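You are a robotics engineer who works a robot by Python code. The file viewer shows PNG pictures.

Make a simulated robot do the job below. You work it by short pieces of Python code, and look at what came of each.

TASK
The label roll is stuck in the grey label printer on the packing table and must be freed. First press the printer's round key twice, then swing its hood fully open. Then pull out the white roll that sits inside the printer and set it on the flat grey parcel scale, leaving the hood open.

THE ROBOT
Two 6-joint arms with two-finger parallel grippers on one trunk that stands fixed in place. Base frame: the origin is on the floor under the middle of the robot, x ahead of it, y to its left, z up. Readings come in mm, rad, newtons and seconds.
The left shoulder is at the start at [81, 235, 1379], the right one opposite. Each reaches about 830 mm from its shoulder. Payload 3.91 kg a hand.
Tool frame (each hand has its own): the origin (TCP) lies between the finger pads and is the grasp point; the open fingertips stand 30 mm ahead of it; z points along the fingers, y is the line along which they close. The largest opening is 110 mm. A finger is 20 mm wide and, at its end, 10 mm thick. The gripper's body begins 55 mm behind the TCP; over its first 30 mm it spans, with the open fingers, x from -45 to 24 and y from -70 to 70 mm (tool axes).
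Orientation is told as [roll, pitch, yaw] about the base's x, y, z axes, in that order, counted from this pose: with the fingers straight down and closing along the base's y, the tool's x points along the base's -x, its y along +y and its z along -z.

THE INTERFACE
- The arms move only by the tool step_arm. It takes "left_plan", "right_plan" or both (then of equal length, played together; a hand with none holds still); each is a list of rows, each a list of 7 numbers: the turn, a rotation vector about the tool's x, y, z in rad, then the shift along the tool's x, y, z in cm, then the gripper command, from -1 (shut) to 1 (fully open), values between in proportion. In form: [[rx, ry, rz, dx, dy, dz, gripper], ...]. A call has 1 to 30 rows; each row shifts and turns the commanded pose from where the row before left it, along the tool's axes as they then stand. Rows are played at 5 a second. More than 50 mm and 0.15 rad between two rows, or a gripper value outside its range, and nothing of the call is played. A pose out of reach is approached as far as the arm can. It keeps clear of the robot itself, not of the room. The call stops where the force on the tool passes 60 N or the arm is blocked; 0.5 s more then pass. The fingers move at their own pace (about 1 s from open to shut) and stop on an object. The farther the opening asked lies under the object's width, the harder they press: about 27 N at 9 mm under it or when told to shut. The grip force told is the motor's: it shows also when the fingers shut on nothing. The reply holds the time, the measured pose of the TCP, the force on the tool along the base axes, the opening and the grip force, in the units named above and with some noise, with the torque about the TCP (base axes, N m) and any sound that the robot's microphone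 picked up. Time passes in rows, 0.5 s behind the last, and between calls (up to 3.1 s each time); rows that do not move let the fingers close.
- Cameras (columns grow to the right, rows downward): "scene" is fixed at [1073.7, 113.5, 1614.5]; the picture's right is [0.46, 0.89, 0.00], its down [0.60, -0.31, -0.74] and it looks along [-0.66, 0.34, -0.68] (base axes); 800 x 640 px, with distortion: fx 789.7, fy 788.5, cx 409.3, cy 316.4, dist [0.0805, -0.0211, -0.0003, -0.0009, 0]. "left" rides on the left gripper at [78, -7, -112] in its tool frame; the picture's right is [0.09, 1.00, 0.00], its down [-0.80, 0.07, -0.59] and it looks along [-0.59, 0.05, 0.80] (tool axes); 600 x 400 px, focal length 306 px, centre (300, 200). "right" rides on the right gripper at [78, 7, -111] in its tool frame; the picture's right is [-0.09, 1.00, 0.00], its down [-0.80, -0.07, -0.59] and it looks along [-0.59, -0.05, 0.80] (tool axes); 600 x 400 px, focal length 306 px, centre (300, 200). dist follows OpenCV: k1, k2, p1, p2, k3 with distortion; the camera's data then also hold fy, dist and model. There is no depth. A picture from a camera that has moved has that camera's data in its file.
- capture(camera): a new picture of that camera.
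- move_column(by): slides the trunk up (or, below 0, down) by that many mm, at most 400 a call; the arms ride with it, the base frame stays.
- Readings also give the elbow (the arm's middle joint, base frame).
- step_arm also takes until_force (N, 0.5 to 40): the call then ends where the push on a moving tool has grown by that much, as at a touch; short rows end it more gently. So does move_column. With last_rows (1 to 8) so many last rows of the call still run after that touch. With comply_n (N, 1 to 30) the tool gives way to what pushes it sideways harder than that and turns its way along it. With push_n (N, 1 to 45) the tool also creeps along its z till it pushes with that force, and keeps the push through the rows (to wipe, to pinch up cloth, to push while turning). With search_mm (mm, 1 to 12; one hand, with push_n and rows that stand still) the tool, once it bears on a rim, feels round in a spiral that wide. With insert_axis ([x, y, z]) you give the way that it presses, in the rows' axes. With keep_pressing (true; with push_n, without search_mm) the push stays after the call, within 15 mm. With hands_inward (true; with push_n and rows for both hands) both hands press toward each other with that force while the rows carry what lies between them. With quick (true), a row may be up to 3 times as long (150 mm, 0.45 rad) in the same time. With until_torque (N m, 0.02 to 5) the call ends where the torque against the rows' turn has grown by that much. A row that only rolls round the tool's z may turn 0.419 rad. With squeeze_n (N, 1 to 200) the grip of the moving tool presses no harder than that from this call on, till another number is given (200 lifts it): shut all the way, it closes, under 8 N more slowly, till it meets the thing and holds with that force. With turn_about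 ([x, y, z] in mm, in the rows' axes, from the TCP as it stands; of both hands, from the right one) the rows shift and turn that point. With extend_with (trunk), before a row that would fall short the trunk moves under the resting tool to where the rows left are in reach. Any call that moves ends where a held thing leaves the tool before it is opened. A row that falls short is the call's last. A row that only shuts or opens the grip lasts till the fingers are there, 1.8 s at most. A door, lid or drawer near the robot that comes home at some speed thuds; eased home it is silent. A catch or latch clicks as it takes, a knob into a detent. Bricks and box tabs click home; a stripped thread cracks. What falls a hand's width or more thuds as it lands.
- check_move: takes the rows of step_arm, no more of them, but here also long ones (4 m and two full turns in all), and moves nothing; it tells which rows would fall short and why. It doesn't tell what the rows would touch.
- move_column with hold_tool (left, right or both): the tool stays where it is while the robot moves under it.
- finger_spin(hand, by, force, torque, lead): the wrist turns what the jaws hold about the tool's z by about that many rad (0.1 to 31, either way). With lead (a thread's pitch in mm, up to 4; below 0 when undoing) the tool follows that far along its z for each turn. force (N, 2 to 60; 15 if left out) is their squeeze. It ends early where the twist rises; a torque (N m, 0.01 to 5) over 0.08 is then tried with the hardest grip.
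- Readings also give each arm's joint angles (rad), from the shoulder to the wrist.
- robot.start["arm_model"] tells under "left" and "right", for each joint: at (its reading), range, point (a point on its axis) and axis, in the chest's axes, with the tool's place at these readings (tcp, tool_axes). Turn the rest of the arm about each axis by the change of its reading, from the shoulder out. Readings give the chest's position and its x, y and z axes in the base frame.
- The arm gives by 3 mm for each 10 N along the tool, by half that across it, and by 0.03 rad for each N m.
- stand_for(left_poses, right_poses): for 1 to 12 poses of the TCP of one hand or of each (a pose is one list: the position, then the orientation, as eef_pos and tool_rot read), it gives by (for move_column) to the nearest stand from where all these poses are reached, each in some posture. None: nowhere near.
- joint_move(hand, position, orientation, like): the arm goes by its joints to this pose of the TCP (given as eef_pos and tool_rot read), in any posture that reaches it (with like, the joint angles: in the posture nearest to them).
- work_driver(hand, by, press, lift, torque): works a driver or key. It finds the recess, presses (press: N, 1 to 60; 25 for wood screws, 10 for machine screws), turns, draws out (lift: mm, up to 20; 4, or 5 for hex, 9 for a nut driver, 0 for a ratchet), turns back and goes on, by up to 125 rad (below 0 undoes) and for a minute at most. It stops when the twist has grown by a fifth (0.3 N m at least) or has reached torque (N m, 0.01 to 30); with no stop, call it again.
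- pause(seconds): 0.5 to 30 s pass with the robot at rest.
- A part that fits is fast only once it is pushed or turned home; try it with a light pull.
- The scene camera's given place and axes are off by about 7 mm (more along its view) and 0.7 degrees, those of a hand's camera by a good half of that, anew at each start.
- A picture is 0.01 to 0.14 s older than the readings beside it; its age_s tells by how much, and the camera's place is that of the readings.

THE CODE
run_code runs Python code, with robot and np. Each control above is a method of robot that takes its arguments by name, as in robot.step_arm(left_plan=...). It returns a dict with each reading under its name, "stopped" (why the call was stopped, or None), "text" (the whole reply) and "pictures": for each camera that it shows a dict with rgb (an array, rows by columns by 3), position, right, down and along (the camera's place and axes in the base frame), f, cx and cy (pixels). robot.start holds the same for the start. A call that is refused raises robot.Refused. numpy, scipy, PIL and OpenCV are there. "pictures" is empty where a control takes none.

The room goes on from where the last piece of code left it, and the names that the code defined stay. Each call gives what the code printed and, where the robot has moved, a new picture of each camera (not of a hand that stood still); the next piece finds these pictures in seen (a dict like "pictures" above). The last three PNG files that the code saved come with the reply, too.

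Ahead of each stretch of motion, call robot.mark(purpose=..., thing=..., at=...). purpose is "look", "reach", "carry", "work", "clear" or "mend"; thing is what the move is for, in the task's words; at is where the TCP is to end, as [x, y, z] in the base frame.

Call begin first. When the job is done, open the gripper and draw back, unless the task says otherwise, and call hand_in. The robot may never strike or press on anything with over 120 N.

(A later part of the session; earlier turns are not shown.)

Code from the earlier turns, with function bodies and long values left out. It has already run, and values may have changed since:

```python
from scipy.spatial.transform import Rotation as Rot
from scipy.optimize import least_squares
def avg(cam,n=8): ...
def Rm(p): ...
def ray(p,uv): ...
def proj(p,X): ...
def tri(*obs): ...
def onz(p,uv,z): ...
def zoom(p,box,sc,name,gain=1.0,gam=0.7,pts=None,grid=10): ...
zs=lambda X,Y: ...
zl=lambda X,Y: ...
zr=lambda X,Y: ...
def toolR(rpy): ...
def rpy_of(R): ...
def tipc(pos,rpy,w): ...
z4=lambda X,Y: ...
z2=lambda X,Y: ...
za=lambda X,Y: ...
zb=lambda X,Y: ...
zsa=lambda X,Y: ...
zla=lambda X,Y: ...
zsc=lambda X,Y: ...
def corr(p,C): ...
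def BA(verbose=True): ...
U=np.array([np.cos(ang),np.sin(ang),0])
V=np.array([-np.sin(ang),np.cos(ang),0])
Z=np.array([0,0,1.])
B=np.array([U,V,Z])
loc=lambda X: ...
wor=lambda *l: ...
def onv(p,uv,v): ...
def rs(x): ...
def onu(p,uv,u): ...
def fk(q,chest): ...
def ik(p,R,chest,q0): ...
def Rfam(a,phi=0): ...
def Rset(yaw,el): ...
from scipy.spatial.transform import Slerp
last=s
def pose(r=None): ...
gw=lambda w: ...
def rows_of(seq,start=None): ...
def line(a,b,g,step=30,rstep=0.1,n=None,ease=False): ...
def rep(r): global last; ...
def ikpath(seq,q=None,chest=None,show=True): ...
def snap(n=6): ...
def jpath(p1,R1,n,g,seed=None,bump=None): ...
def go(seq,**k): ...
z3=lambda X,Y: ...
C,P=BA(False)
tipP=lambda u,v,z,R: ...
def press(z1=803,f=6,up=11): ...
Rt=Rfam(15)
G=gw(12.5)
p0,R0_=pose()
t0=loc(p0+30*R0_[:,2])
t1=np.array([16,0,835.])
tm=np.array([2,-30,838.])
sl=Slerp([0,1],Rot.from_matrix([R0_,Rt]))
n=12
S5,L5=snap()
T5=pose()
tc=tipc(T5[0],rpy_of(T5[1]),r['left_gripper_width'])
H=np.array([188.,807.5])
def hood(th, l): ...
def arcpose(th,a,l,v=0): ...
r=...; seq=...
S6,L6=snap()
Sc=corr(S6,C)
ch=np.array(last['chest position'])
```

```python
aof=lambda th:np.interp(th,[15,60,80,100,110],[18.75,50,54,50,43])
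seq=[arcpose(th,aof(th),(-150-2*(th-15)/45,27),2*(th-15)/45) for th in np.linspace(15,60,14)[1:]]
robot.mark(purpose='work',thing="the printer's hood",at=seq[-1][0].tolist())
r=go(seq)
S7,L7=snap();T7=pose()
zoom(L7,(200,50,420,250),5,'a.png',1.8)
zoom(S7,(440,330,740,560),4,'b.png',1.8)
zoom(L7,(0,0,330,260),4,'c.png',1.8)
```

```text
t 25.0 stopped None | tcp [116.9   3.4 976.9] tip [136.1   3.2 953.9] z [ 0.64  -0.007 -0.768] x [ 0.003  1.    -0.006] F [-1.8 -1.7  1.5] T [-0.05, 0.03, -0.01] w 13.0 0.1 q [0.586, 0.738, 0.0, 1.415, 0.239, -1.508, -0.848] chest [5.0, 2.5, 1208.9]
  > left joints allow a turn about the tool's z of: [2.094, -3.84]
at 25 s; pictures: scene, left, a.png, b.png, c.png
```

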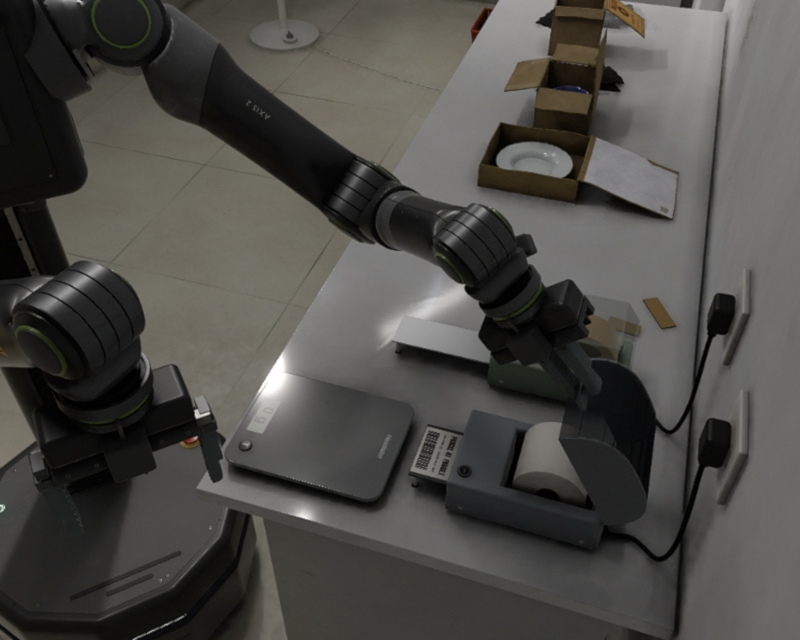

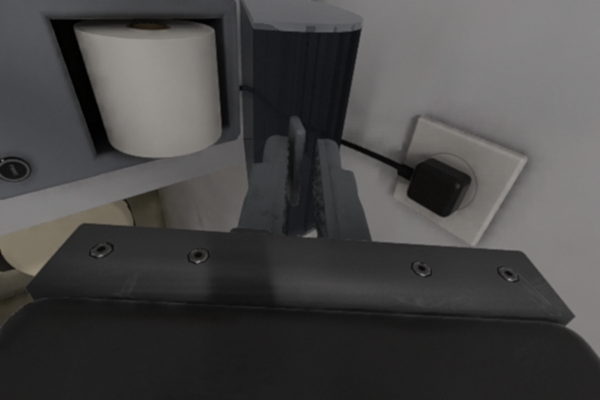

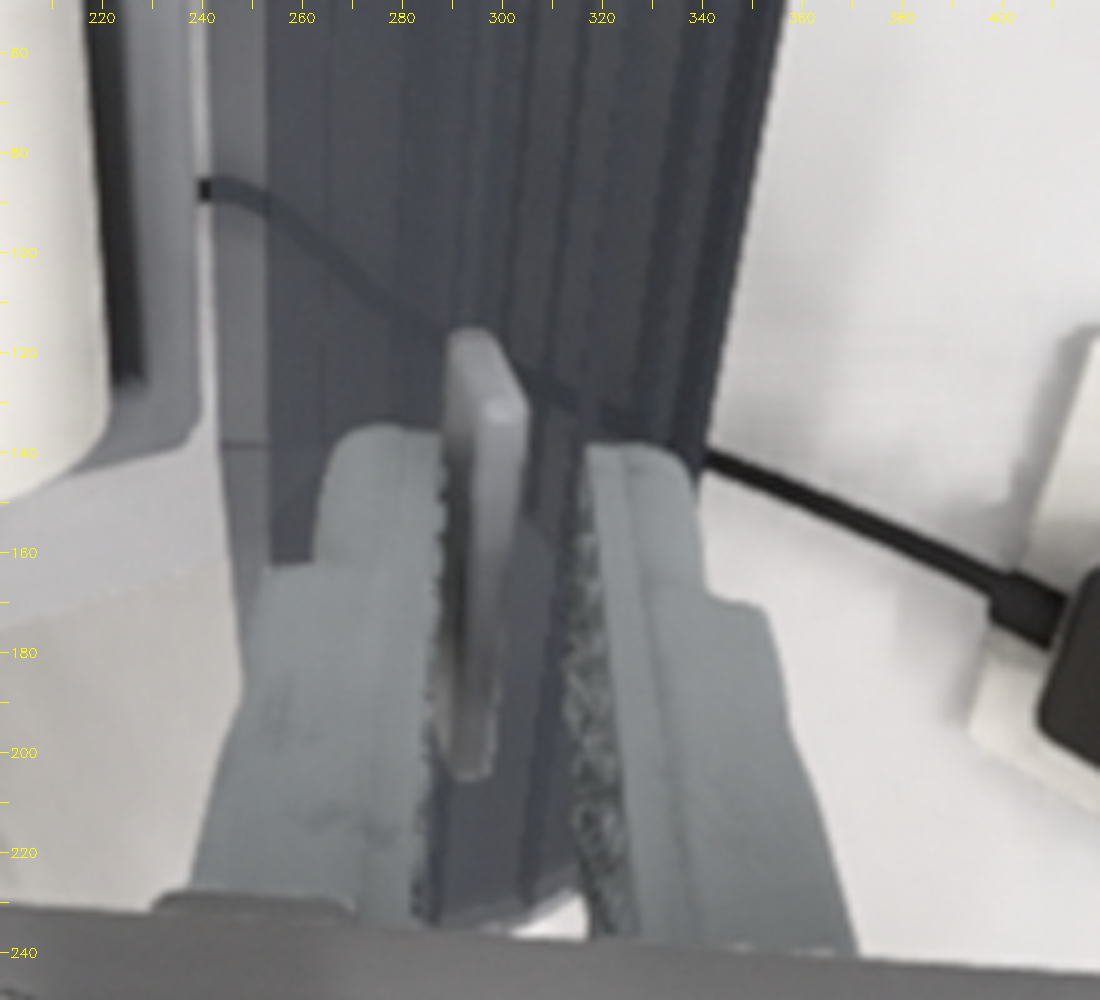

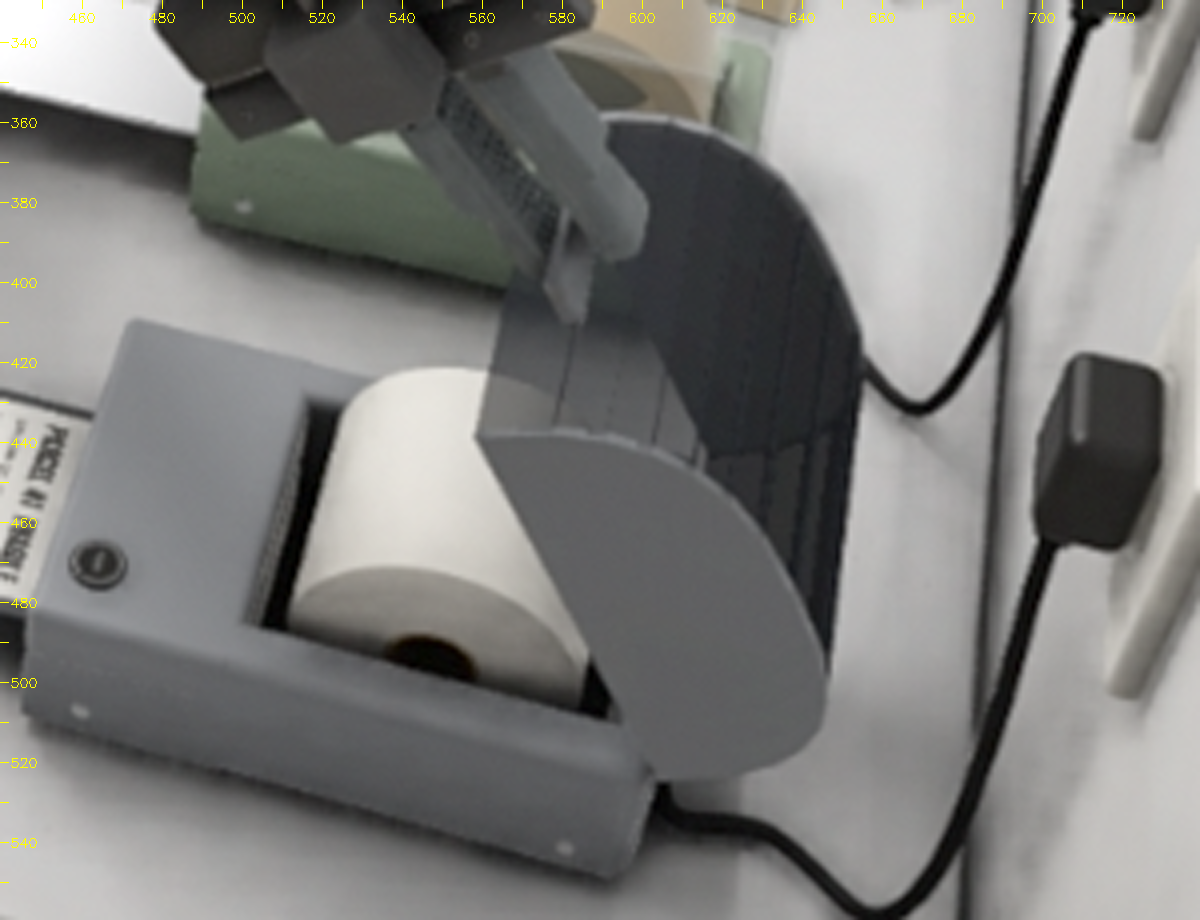

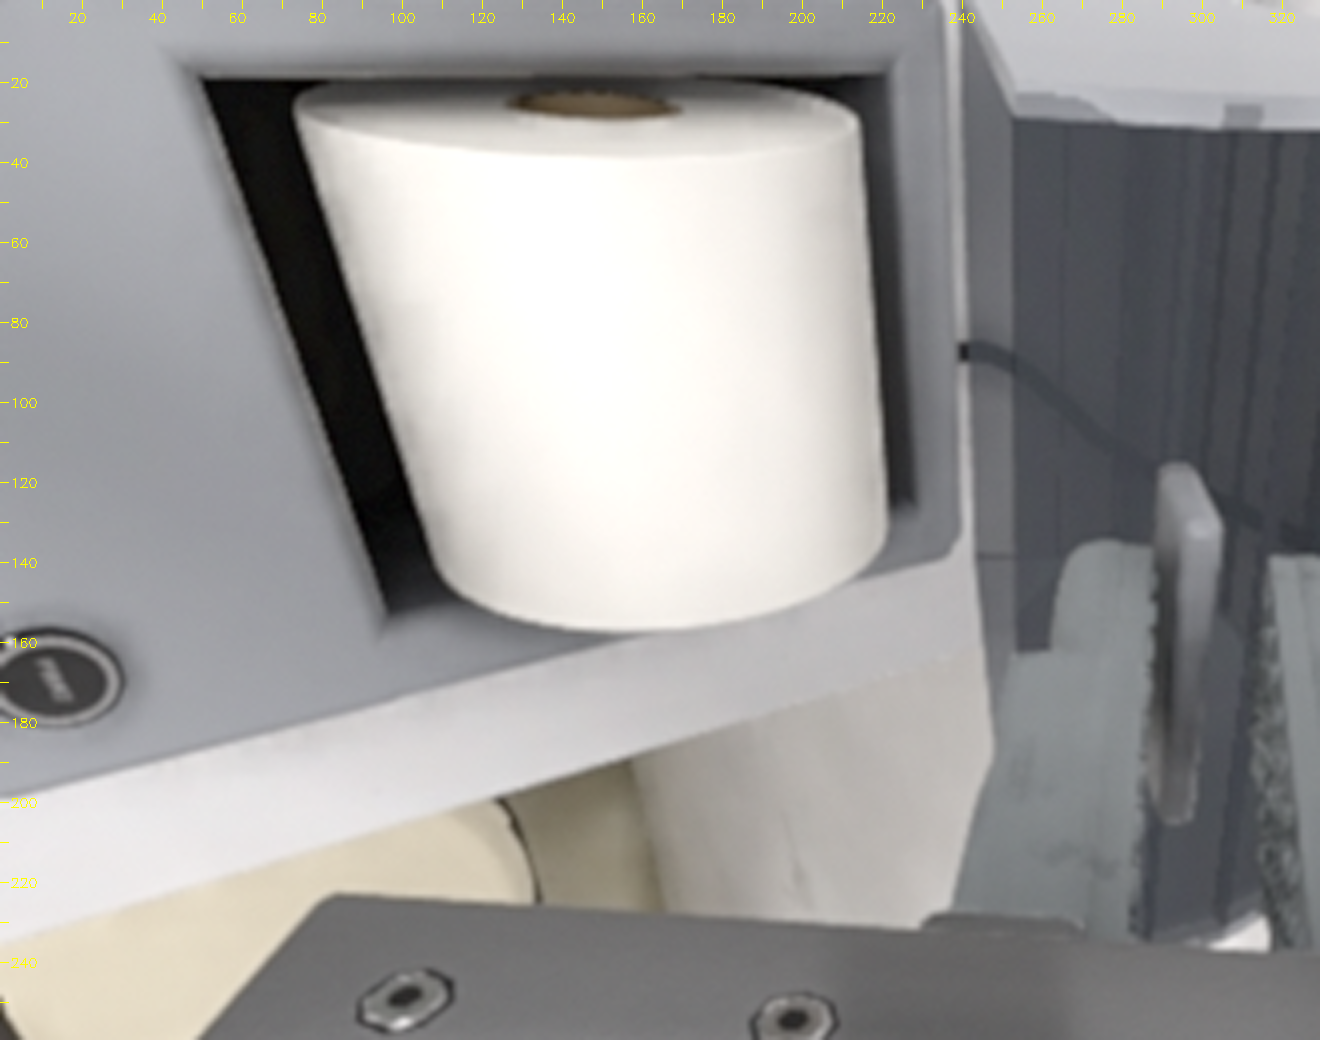

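```python
Sc=corr(S7,C);Lc7=corr(L7,C)
zz=lambda x0,y0,sc:(lambda X,Y:(x0+X/sc-.5,y0+Y/sc-.5))
z7=zz(440,330,4);zl7=zz(200,50,5);zc7=zz(0,0,4)
for q in [z7(477,440),z7(655,778)]:
    x=onv(Sc,q,-63.5);d=x[[0,2]]-H;print(x,np.linalg.norm(d),np.degrees(np.arctan2(d[1],-d[0])))
for p,q,v in [(corr(L5,C),zl7(512,285),19.3),(corr(L5,C),zl7(487,641),-24),(corr(L6,C),zl7(503,365),19.3),(corr(L6,C),zl7(478,750),-24),(Lc7,zl7(527,400),19.3),(Lc7,zl7(493,780),-24)]:
    x=onv(p,q,v);d=x[[0,2]]-H;print('tab',x,np.linalg.norm(d),np.degrees(np.arctan2(d[1],-d[0])))
print('well scene',[loc(onz(Sc,z7(*q),807.5)) for q in[(308,396),(243,622),(622,724)]])
print('well left',[loc(onz(Lc7,zc7(*q),807.5)) for q in[(190,72),(380,632),(895,70),(922,520),(958,555)]])
far=[(Sc,z7(*q)) for q in [(345,405),(385,376),(435,367),(490,372)]]+[(Lc7,zc7(*q)) for q in [(296,102),(340,86),(340,128),(450,148),(600,157),(750,152),(830,138),(858,118),(820,93),(750,81)]]
near=[(Sc,z7(*q)) for q in [(290,622),(305,595),(350,572),(400,567),(460,577),(520,603),(565,645),(583,690)]]+[(Lc7,zc7(*q)) for q in [(445,580),(500,611),(570,627),(650,631),(750,618),(830,590),(878,555)]]
o=least_squares(rs,[115,810,42,38,-38]);print(o.x,np.round(o.fun,1));roll=o.x
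print(onv(Lc7,zc7(595,104),roll[3]),onv(Sc,z7(428,668),roll[4]))
```

```text
[119.773 -63.5   938.627] 147.81533065607363 62.511383536363525
[188.351 -63.5   810.362] 2.8836875798505828 96.98497742151582
tab [ 23.893  19.3   832.976] 166.0723485133742 8.824081396469385
tab [ 26.917 -24.    833.325] 163.1399376517685 9.108143968147875
tab [ 35.807  19.3   874.553] 166.3099097077063 23.777248849061756
tab [ 37.946 -24.    875.062] 164.5623566766066 24.23985717852443
tab [128.102  19.3   963.836] 167.4172069057177 69.03644319779248
tab [128.996 -24.    963.889] 167.1498409627463 69.32903383083755
well scene [array([ 62.904,  44.303, 807.5  ]), array([ 63.011, -47.558, 807.5  ]), array([176.929, -46.441, 807.5  ])]
well left [array([ 62.057,  39.946, 807.5  ]), array([ 60.758, -51.88 , 807.5  ]), array([174.724,  40.037, 807.5  ]), array([175.55 , -54.363, 807.5  ]), array([185.105, -65.922, 807.5  ])]
[118.759 807.916  43.541  34.958 -43.322] [ 0.8  0.4  0.2  0.6  1.  -2.6  1.2  1.  -0.3 -1.5 -1.9 -1.3  1.2 -1.  -1.3 -1.6 -1.4 -0.6  0.4  1.4  1.4  2.2  1.7  0.9  0.5  0.4 -0.3 -0.9 -0.8]
[117.548  34.958 806.898] [119.231 -43.322 804.091]
at 25 s; pictures: none, as the robot has not moved
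```

```python
H=np.array([188.5,809.5])
aof=lambda th:np.interp(th,[60,80,100,110,118],[50,53,48,42,35])
def arc2(th):
    a=aof(th);rel=np.radians(th-a);return arcpose(th,a,(-149-16*np.sin(rel),19+6.5*np.cos(rel)),2)
seq=[arc2(th) for th in np.linspace(60,88,10)[1:]]
robot.mark(purpose='work',thing="the printer's hood",at=arc2(102)[0].tolist())
r=go(seq)
S8,L8=snap(3)
if not r['stopped']:
    seq=[arc2(th) for th in np.arange(89,110.1,1.0)]
    r=go(seq,until_force=4)
S9,L9=snap();T9=pose()
zoom(L9,(200,50,420,250),5,'a.png',1.8)
zoom(S9,(480,330,780,560),4,'b.png',1.8)
zoom(S8,(480,330,780,560),4,'c.png',1.8)
```

```text
t 27.2 stopped None | tcp [189.5   1.3 993.3] tip [208.2   1.5 969.9] z [ 0.626  0.009 -0.779] x [-0.004  1.     0.008] F [-0.4  1.3  2.3] T [0.02, 0.0, 0.05] w 12.7 0.0 q [0.806, 0.742, 0.0, 1.009, 0.225, -1.342, -0.997] chest [5.6, 3.0, 1209.3]
  > left joints allow a turn about the tool's z of: [1.92, -4.014]
t 30.3 stopped stopped in row 13 (left hand): the force on the tool changed by as much as was asked; the commanded pose now lies on the row's line, as far along as the tool got | tcp [215.5   1.6 986.9] tip [235.7   1.3 964.7] z [ 0.672 -0.009 -0.74 ] x [ 0.005  1.    -0.008] F [1.  0.4 3.4] T [0.03, 0.0, 0.02] w 12.7 0.1 q [0.85, 0.737, 0.0, 0.871, 0.202, -1.19, -1.025] chest [5.6, 3.0, 1209.3]
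  > left joints allow a turn about the tool's z of: [1.92, -4.014]
  > stopped in row 13 (left hand): the force on the tool changed by as much as was asked; the commanded pose now lies on the row's line, as far along as the tool got
at 30 s; pictures: scene, left, a.png, b.png, c.png
```

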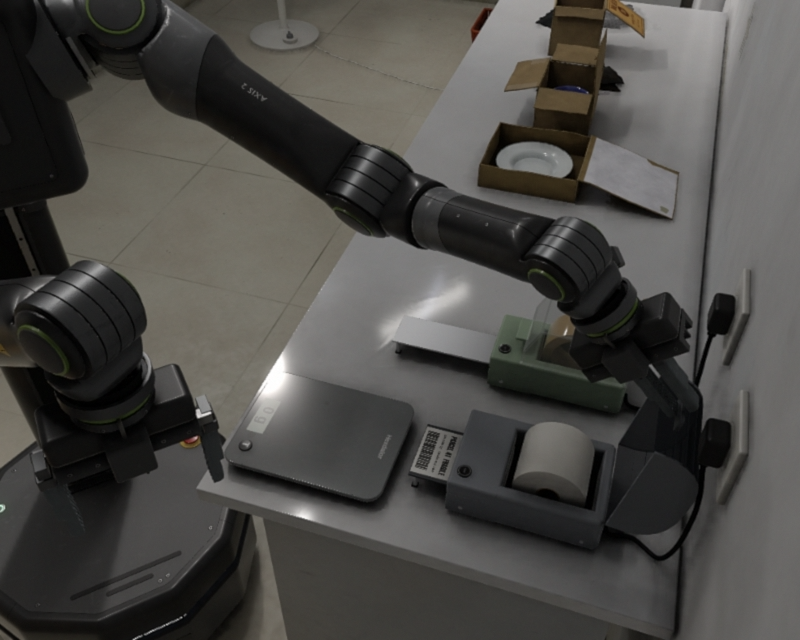

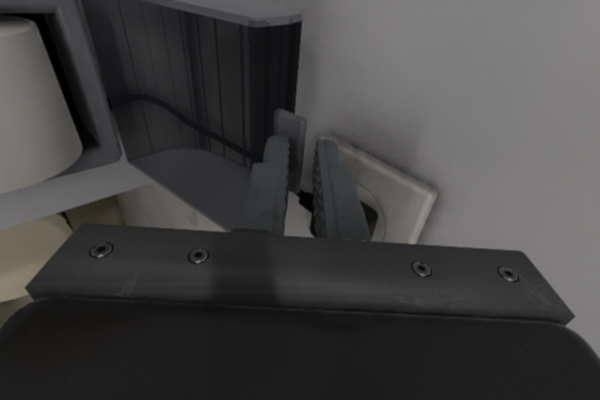

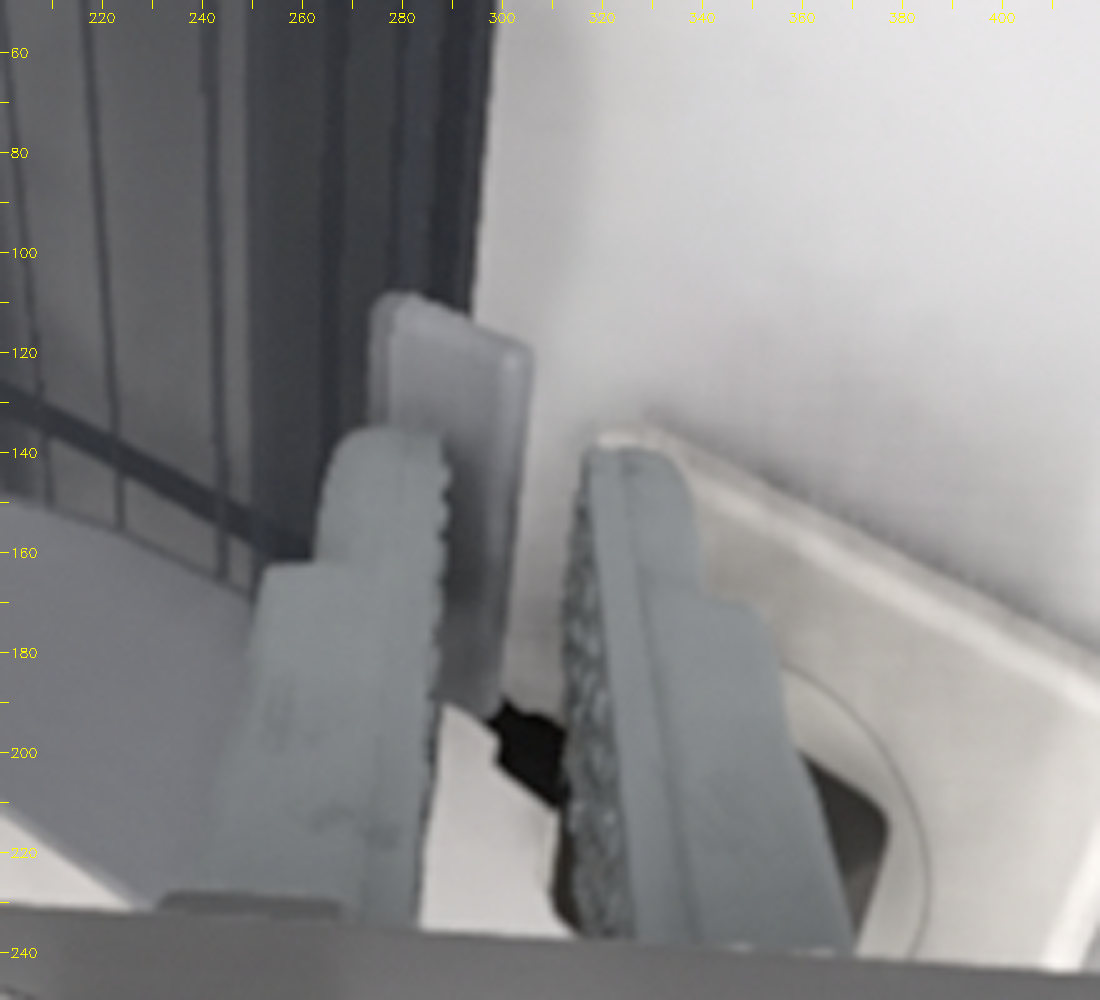

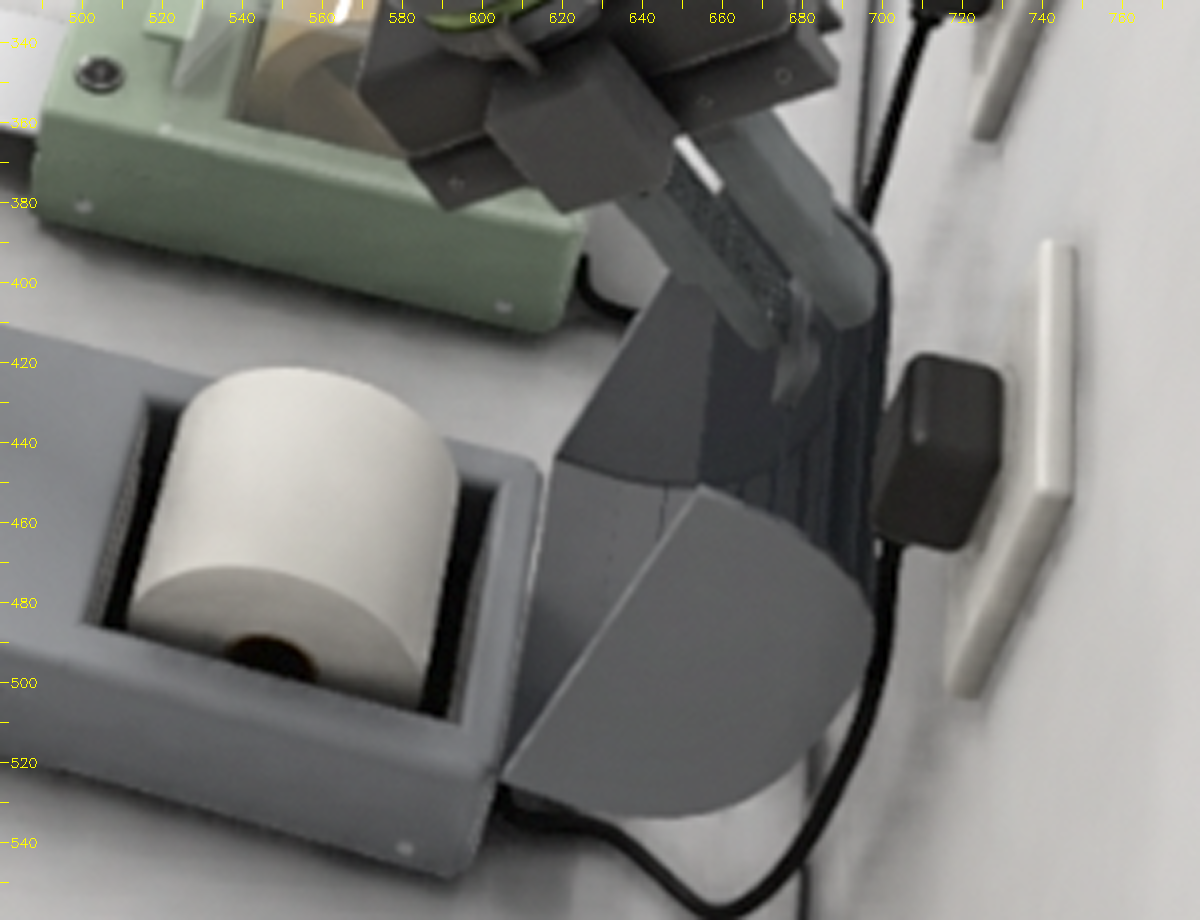

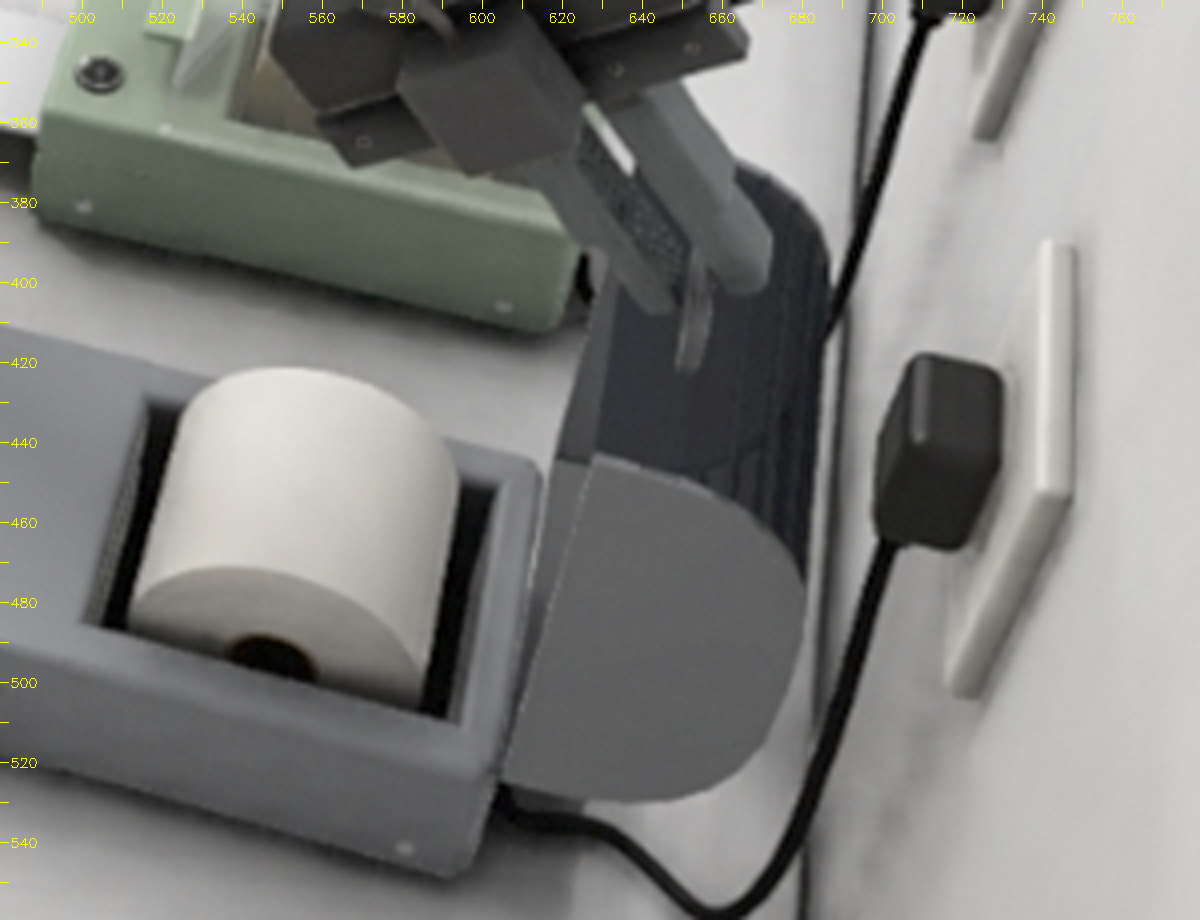

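```python
z9=zz(480,330,4)
def hang(p,q):
    x=onv(corr(p,C),q,-63.5);d=x[[0,2]]-H;return np.linalg.norm(d),np.degrees(np.arctan2(d[1],-d[0]))
print(hang(S8,z9(593,452)),hang(S9,z9(699,486)),onv(corr(S9,C),z9(502,777),-63.5))
th=hang(S9,z9(699,486))[1]
def tohood(x,th):
    d=np.array(x)[[0,2]]-H;c,s_=np.cos(np.radians(th)),np.sin(np.radians(th));return np.array([d[0]*c-d[1]*s_,d[0]*s_+d[1]*c])
p,R=pose()
for y in(-16.4,-6.4,6.4,16.4): print(y,tohood(loc(p+R@[0,y,30]),th))
for q in[(533,347),(500,345),(385,295),(370,320)]: print(q,tohood(onv(corr(L9,C),zl7(*q),18),th))
print([ (hood(th,l).round(),hood(110,l).round()) for l in[(-140,35),(-125,50),(-110,58),(-75,64)]])
print('plug',[ (loc(tri((corr(L7,C),a),(corr(S9,C),z9(*b)))[0]).round()) for a,b in[((527,156),(1075,243)),((474,246),(1072,495)),((404,171),(890,545))]])
print('wall',[loc(onz(corr(S9,C),zsc(*q),748.6)) for q in [(395,500),(350,1150)]])
```

```text
(np.float64(152.32251515010253), np.float64(89.75484094945702)) (np.float64(151.93008880160963), np.float64(99.98208887092387)) [190.106 -63.5   811.793]
-16.4 [-148.06     9.542]
-6.4 [-155.962   15.67 ]
6.4 [-166.077   23.514]
16.4 [-173.98    29.642]
(533, 347) [-162.428   21.622]
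(500, 345) [-160.04    19.501]
(385, 295) [-144.582   20.399]
(370, 320) [-147.944   14.371]
[(array([247., 941.]), array([269., 929.])), (array([259., 924.]), array([278., 910.])), (array([265., 908.]), array([281., 893.])), (array([265., 872.]), array([274., 858.]))]
plug [array([ 286.,  -11., 1021.]), array([ 285.,  -96., 1023.]), array([264., -56., 948.])]
wall [array([284.078, 212.366, 748.6  ]), array([ 286.856, -121.181,  748.6  ])]
at 30 s; pictures: none, as the robot has not moved
```

```python
def arc3(th):
    a=aof(th);rel=np.radians(th-a);return arcpose(th,a,(-151-16*np.sin(rel),19+6.5*np.cos(rel)),2)
seq=[arc3(th) for th in np.arange(99.5,110.1,0.6)]
robot.mark(purpose='work',thing="the printer's hood",at=arc3(103)[0].tolist())
r=go(seq,until_force=6)
S10,L10=snap();T10=pose()
zoom(L10,(200,50,420,250),5,'a.png',1.8)
zoom(S10,(480,330,780,560),4,'b.png',1.8)
```

```text
t 31.5 stopped stopped in row 4 (left hand): the force on the tool changed by as much as was asked; the commanded pose now lies on the row's line, as far along as the tool got | tcp [216.6   2.6 987.2] tip [236.6   2.7 964.9] z [ 0.668  0.003 -0.745] x [-0.002  1.     0.003] F [-1.9 -0.4 -0.5] T [-0.04, 0.03, -0.02] w 13.3 0.4 q [0.862, 0.733, 0.0, 0.852, 0.187, -1.196, -1.025] chest [5.6, 2.7, 1209.3]
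  > left joints allow a turn about the tool's z of: [1.92, -4.014]
  > stopped in row 4 (left hand): the force on the tool changed by as much as was asked; the commanded pose now lies on the row's line, as far along as the tool got
at 32 s; pictures: scene, a.png, b.png
```

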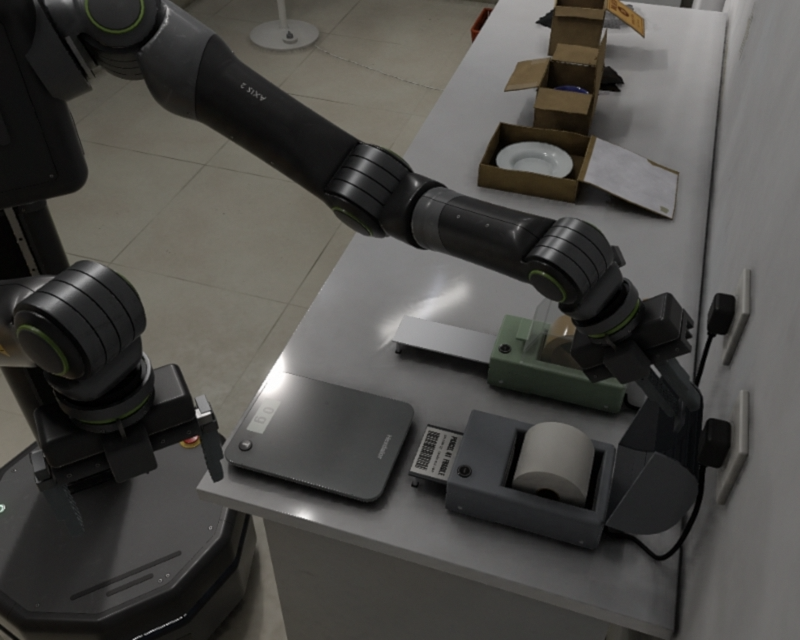

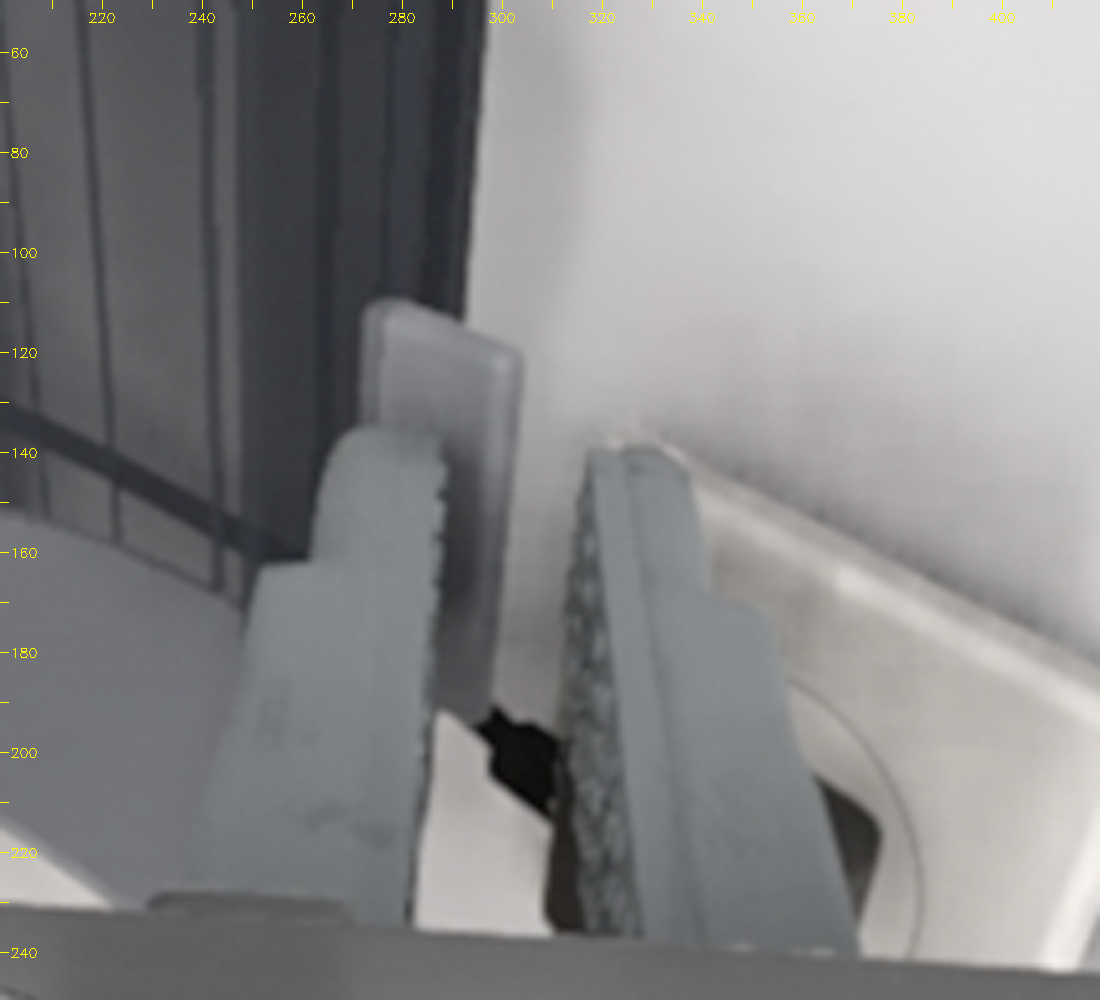

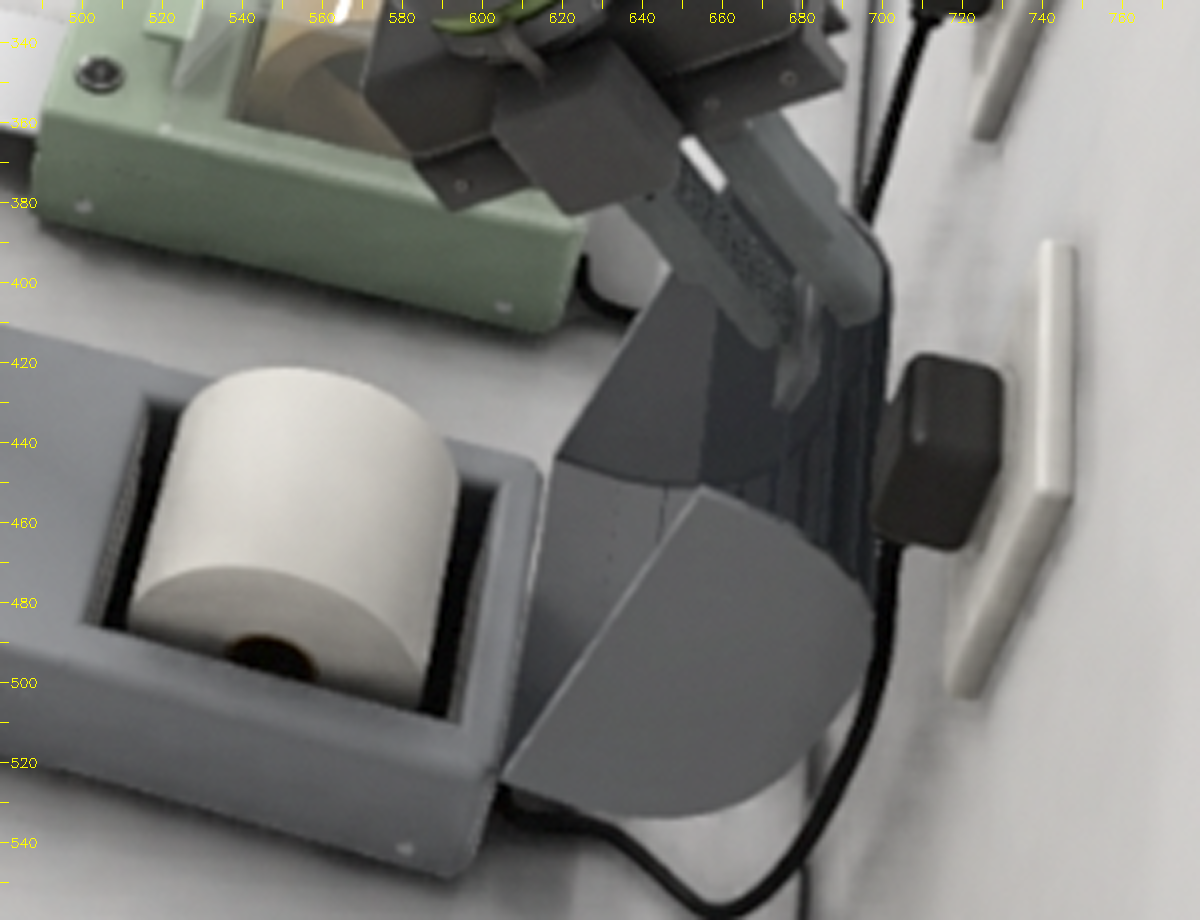

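```python
def Rend(a,yaw=0):
    a=np.radians(a);z=np.cos(a)*U-np.sin(a)*Z;y=V
    return Rot.from_rotvec(Z*np.radians(yaw)).as_matrix()@np.array([np.cross(y,z),y,z]).T
Rg=Rend(65)
tg=np.array([126,-3,816.]);tpre=tg-62*(B@Rg[:,2])
p0,R0_=pose();t0=loc(p0+30*R0_[:,2])
c1=t0+[-28,0,48];c2=tpre+[-5,0,105]
sl=Slerp([0,1],Rot.from_matrix([R0_,Rg]));seqA=[];n=20
for t in np.arange(1,n+1)/n:
    tt=0.4*t+0.6*(3*t*t-2*t**3);R=sl(np.clip((t-0.15)/0.8,0,1)).as_matrix()
    tp=(1-tt)**3*t0+3*tt*(1-tt)**2*c1+3*tt*tt*(1-tt)*c2+tt**3*tpre
    seqA.append((tipP(*tp,R),R,G if tp[0]>185 else gw(98)))
    print(tp.round(),end=' ')
print()
qs=ikpath(seqA)
print(robot.check_move(left_plan=rows_of(seqA))['text'])
for a,yw in((65,0),(55,0),(55,-15),(48,0)):
    print(a,yw);Rp=Rend(a,yw)
    ikpath([(tipP(*tg,Rg),Rg,0),(tipP(126,-3,885,Rg),Rg,0),(tipP(-60,-5,885,Rp),Rp,0),(tipP(-170,-8,860,Rp),Rp,0),(tipP(-170,-8,820,Rp),Rp,0)],qs[-1])
```

```text
[234.   3. 968.] [231.   3. 972.] [226.   3. 976.] [220.   2. 980.] [212.   2. 983.] [203.   2. 985.] [192.   1. 986.] [180.   1. 984.] [168.   0. 981.] [156.  -0. 976.] [144.  -1. 969.] [133.  -1. 960.] [123.  -2. 949.] [115.  -2. 938.] [109.  -2. 925.] [104.  -3. 913.] [101.  -3. 901.] [100.  -3. 889.] [100.  -3. 880.] [100.  -3. 872.] 
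[214.   3. 991.] [ 0.88  0.73  0.    0.82  0.19 -1.18 -1.04] 0.0 elbow [-167.  131. 1078.]
[211.   3. 995.] [ 0.87  0.73  0.    0.85  0.19 -1.2  -1.03] 0.0 elbow [-167.  134. 1076.]
[206.   2. 999.] [ 0.85  0.74  0.    0.89  0.19 -1.23 -1.02] 0.0 elbow [-168.  138. 1073.]
[ 200.    2. 1003.] [ 0.85  0.74  0.    0.92  0.19 -1.28 -0.92] 0.0 elbow [-169.  138. 1073.]
[ 193.    1. 1006.] [ 0.85  0.74  0.    0.96  0.19 -1.33 -0.81] 0.0 elbow [-169.  139. 1071.]
[ 184.    1. 1009.] [ 0.83  0.73  0.    1.    0.19 -1.38 -0.7 ] 0.0 elbow [-170.  140. 1068.]
[ 174.   -0. 1009.] [ 0.82  0.73  0.    1.05  0.19 -1.43 -0.59] 0.0 elbow [-172.  143. 1064.]
[ 162.   -1. 1008.] [ 0.8   0.73  0.    1.1   0.2  -1.49 -0.48] 0.0 elbow [-174.  146. 1059.]
[ 151.   -1. 1005.] [ 0.78  0.73  0.    1.15  0.2  -1.53 -0.37] 0.0 elbow [-177.  149. 1054.]
[ 139.   -2. 1001.] [ 0.76  0.72  0.    1.19  0.21 -1.57 -0.25] 0.0 elbow [-180.  153. 1047.]
[127.  -3. 994.] [ 0.73  0.72  0.    1.23  0.22 -1.6  -0.14] 0.0 elbow [-184.  156. 1040.]
[117.  -3. 985.] [ 0.71  0.71  0.    1.27  0.23 -1.63 -0.03] 0.0 elbow [-188.  160. 1033.]
[108.  -3. 975.] [ 0.68  0.7   0.    1.29  0.25 -1.64  0.09] 0.0 elbow [-192.  163. 1027.]
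[100.  -4. 964.] [ 0.66  0.7   0.    1.31  0.26 -1.65  0.19] 0.0 elbow [-196.  166. 1020.]
[ 94.  -4. 952.] [ 0.64  0.69  0.    1.31  0.27 -1.64  0.3 ] 0.0 elbow [-200.  168. 1015.]
[ 90.  -4. 939.] [ 0.62  0.68  0.    1.31  0.29 -1.63  0.4 ] 0.0 elbow [-203.  171. 1010.]
[ 88.  -4. 927.] [ 0.61  0.68  0.    1.3   0.3  -1.61  0.5 ] 0.0 elbow [-206.  172. 1006.]
[ 87.  -3. 916.] [ 0.6   0.67  0.    1.28  0.32 -1.59  0.59] 0.0 elbow [-208.  174. 1003.]
[ 87.  -3. 907.] [ 0.59  0.67  0.    1.26  0.34 -1.56  0.69] 0.0 elbow [-209.  175. 1002.]
[ 87.  -3. 899.] [ 0.58  0.67  0.    1.25  0.34 -1.54  0.68] 0.0 elbow [-211.  175.  999.]
every row is in reach
65 0
[113.  -3. 843.] [ 0.63  0.62  0.    0.98  0.29 -1.33  0.62] 0.0 elbow [-212.  153.  999.]
[113.  -3. 912.] [ 0.66  0.68  0.    1.12  0.34 -1.51  0.63] 0.0 elbow [-197.  162. 1019.]
[-73.  -5. 912.] [ 0.32  0.55  0.    1.92  0.25 -1.93  0.89] 0.0 elbow [-280.  209.  934.]
[-183.   -8.  887.] [ 0.13  0.22  0.    2.2  -0.11 -2.01  0.76] 5.0 elbow [-394.  181.  874.]
[-183.   -8.  847.] [ 0.08  0.18  0.    2.12 -0.14 -1.89  0.75] 0.0 elbow [-417.  186.  868.]
55 0
[113.  -3. 843.] [ 0.63  0.62  0.    0.98  0.29 -1.33  0.62] 0.0 elbow [-212.  153.  999.]
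[113.  -3. 912.] [ 0.66  0.68  0.    1.12  0.34 -1.51  0.63] 0.0 elbow [-197.  162. 1019.]
[-77.  -5. 910.] [ 0.25  0.46  0.    2.    0.02 -1.83  0.84] 0.0 elbow [-313.  207.  911.]
[-187.   -8.  885.] [ 0.06  0.08  0.    2.24 -0.37 -1.84  0.63] 0.0 elbow [-448.  165.  862.]
[-187.   -8.  845.] [-0.01  0.05  0.    2.15 -0.38 -1.68  0.66] 0.0 elbow [-473.  175.  860.]
55 -15
[113.  -3. 843.] [ 0.63  0.62  0.    0.98  0.29 -1.33  0.62] 0.0 elbow [-212.  153.  999.]
[113.  -3. 912.] [ 0.66  0.68  0.    1.12  0.34 -1.51  0.63] 0.0 elbow [-197.  162. 1019.]
[-77.  -1. 910.] [ 0.18  0.58  0.    2.04  0.24 -1.68  0.71] 0.0 elbow [-304.  252.  926.]
[-187.   -4.  885.] [ 0.    0.21  0.    2.29 -0.11 -1.77  0.53] 0.0 elbow [-429.  214.  867.]
[-187.   -4.  845.] [-0.07  0.17  0.    2.2  -0.14 -1.61  0.51] 0.0 elbow [-458.  220.  864.]
48 0
[113.  -3. 843.] [ 0.63  0.62  0.    0.98  0.29 -1.33  0.62] 0.0 elbow [-212.  153.  999.]
[113.  -3. 912.] [ 0.66  0.68  0.    1.12  0.34 -1.51  0.63] 0.0 elbow [-197.  162. 1019.]
[-80.  -5. 907.] [ 0.2   0.39  0.    2.04 -0.15 -1.72  0.8 ] 0.0 elbow [-340.  204.  896.]
[-190.   -8.  882.] [-0.01 -0.03  0.    2.25 -0.52 -1.65  0.57] 0.0 elbow [-491.  157.  860.]
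[-190.   -8.  842.] [-0.08 -0.05  0.    2.15 -0.52 -1.5   0.63] 0.0 elbow [-512.  169.  859.]
at 32 s; pictures: scene
```

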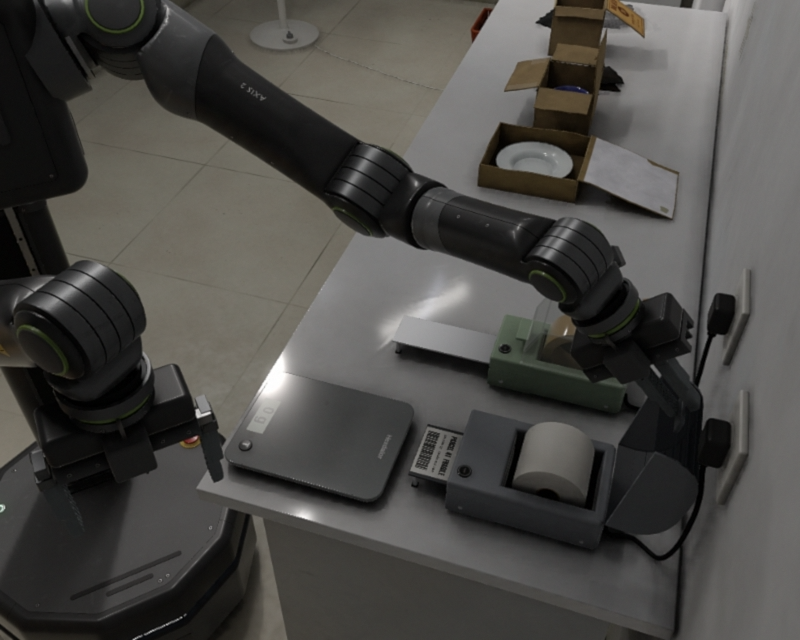

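```python
robot.mark(purpose='reach',thing="the white roll",at=seqA[-1][0].tolist())
r=go(seqA)
S11,L11=snap();T11=pose()
def circ(u,z,R,v): return [wor(u+R*np.cos(t),v,z+R*np.sin(t)) for t in np.linspace(0,np.pi,13)]
pts=circ(roll[0],roll[1],roll[2],roll[3])+circ(roll[0],roll[1],roll[2],roll[4])
zoom(L11,(130,0,480,260),4,'a.png',1.5,pts=proj(corr(L11,C),pts))
zoom(S11,(440,330,740,560),4,'b.png',1.8,pts=proj(corr(S11,C),pts))
```

```text
t 36.4 stopped None | tcp [ 89.6  -1.6 900. ] tip [102.6  -1.6 872.9] z [ 0.432  0.003 -0.902] x [-0.902 -0.002 -0.432] F [ 0.8  0.4 -0.1] T [-0.02, -0.02, 0.01] w 97.9 0.0 q [0.567, 0.674, 0.0, 1.293, 0.332, -1.562, 0.702] chest [5.7, 3.0, 1209.3]
  > left joints allow a turn about the tool's z of: [3.665, -2.269]
at 36 s; pictures: scene, left, a.png, b.png
```

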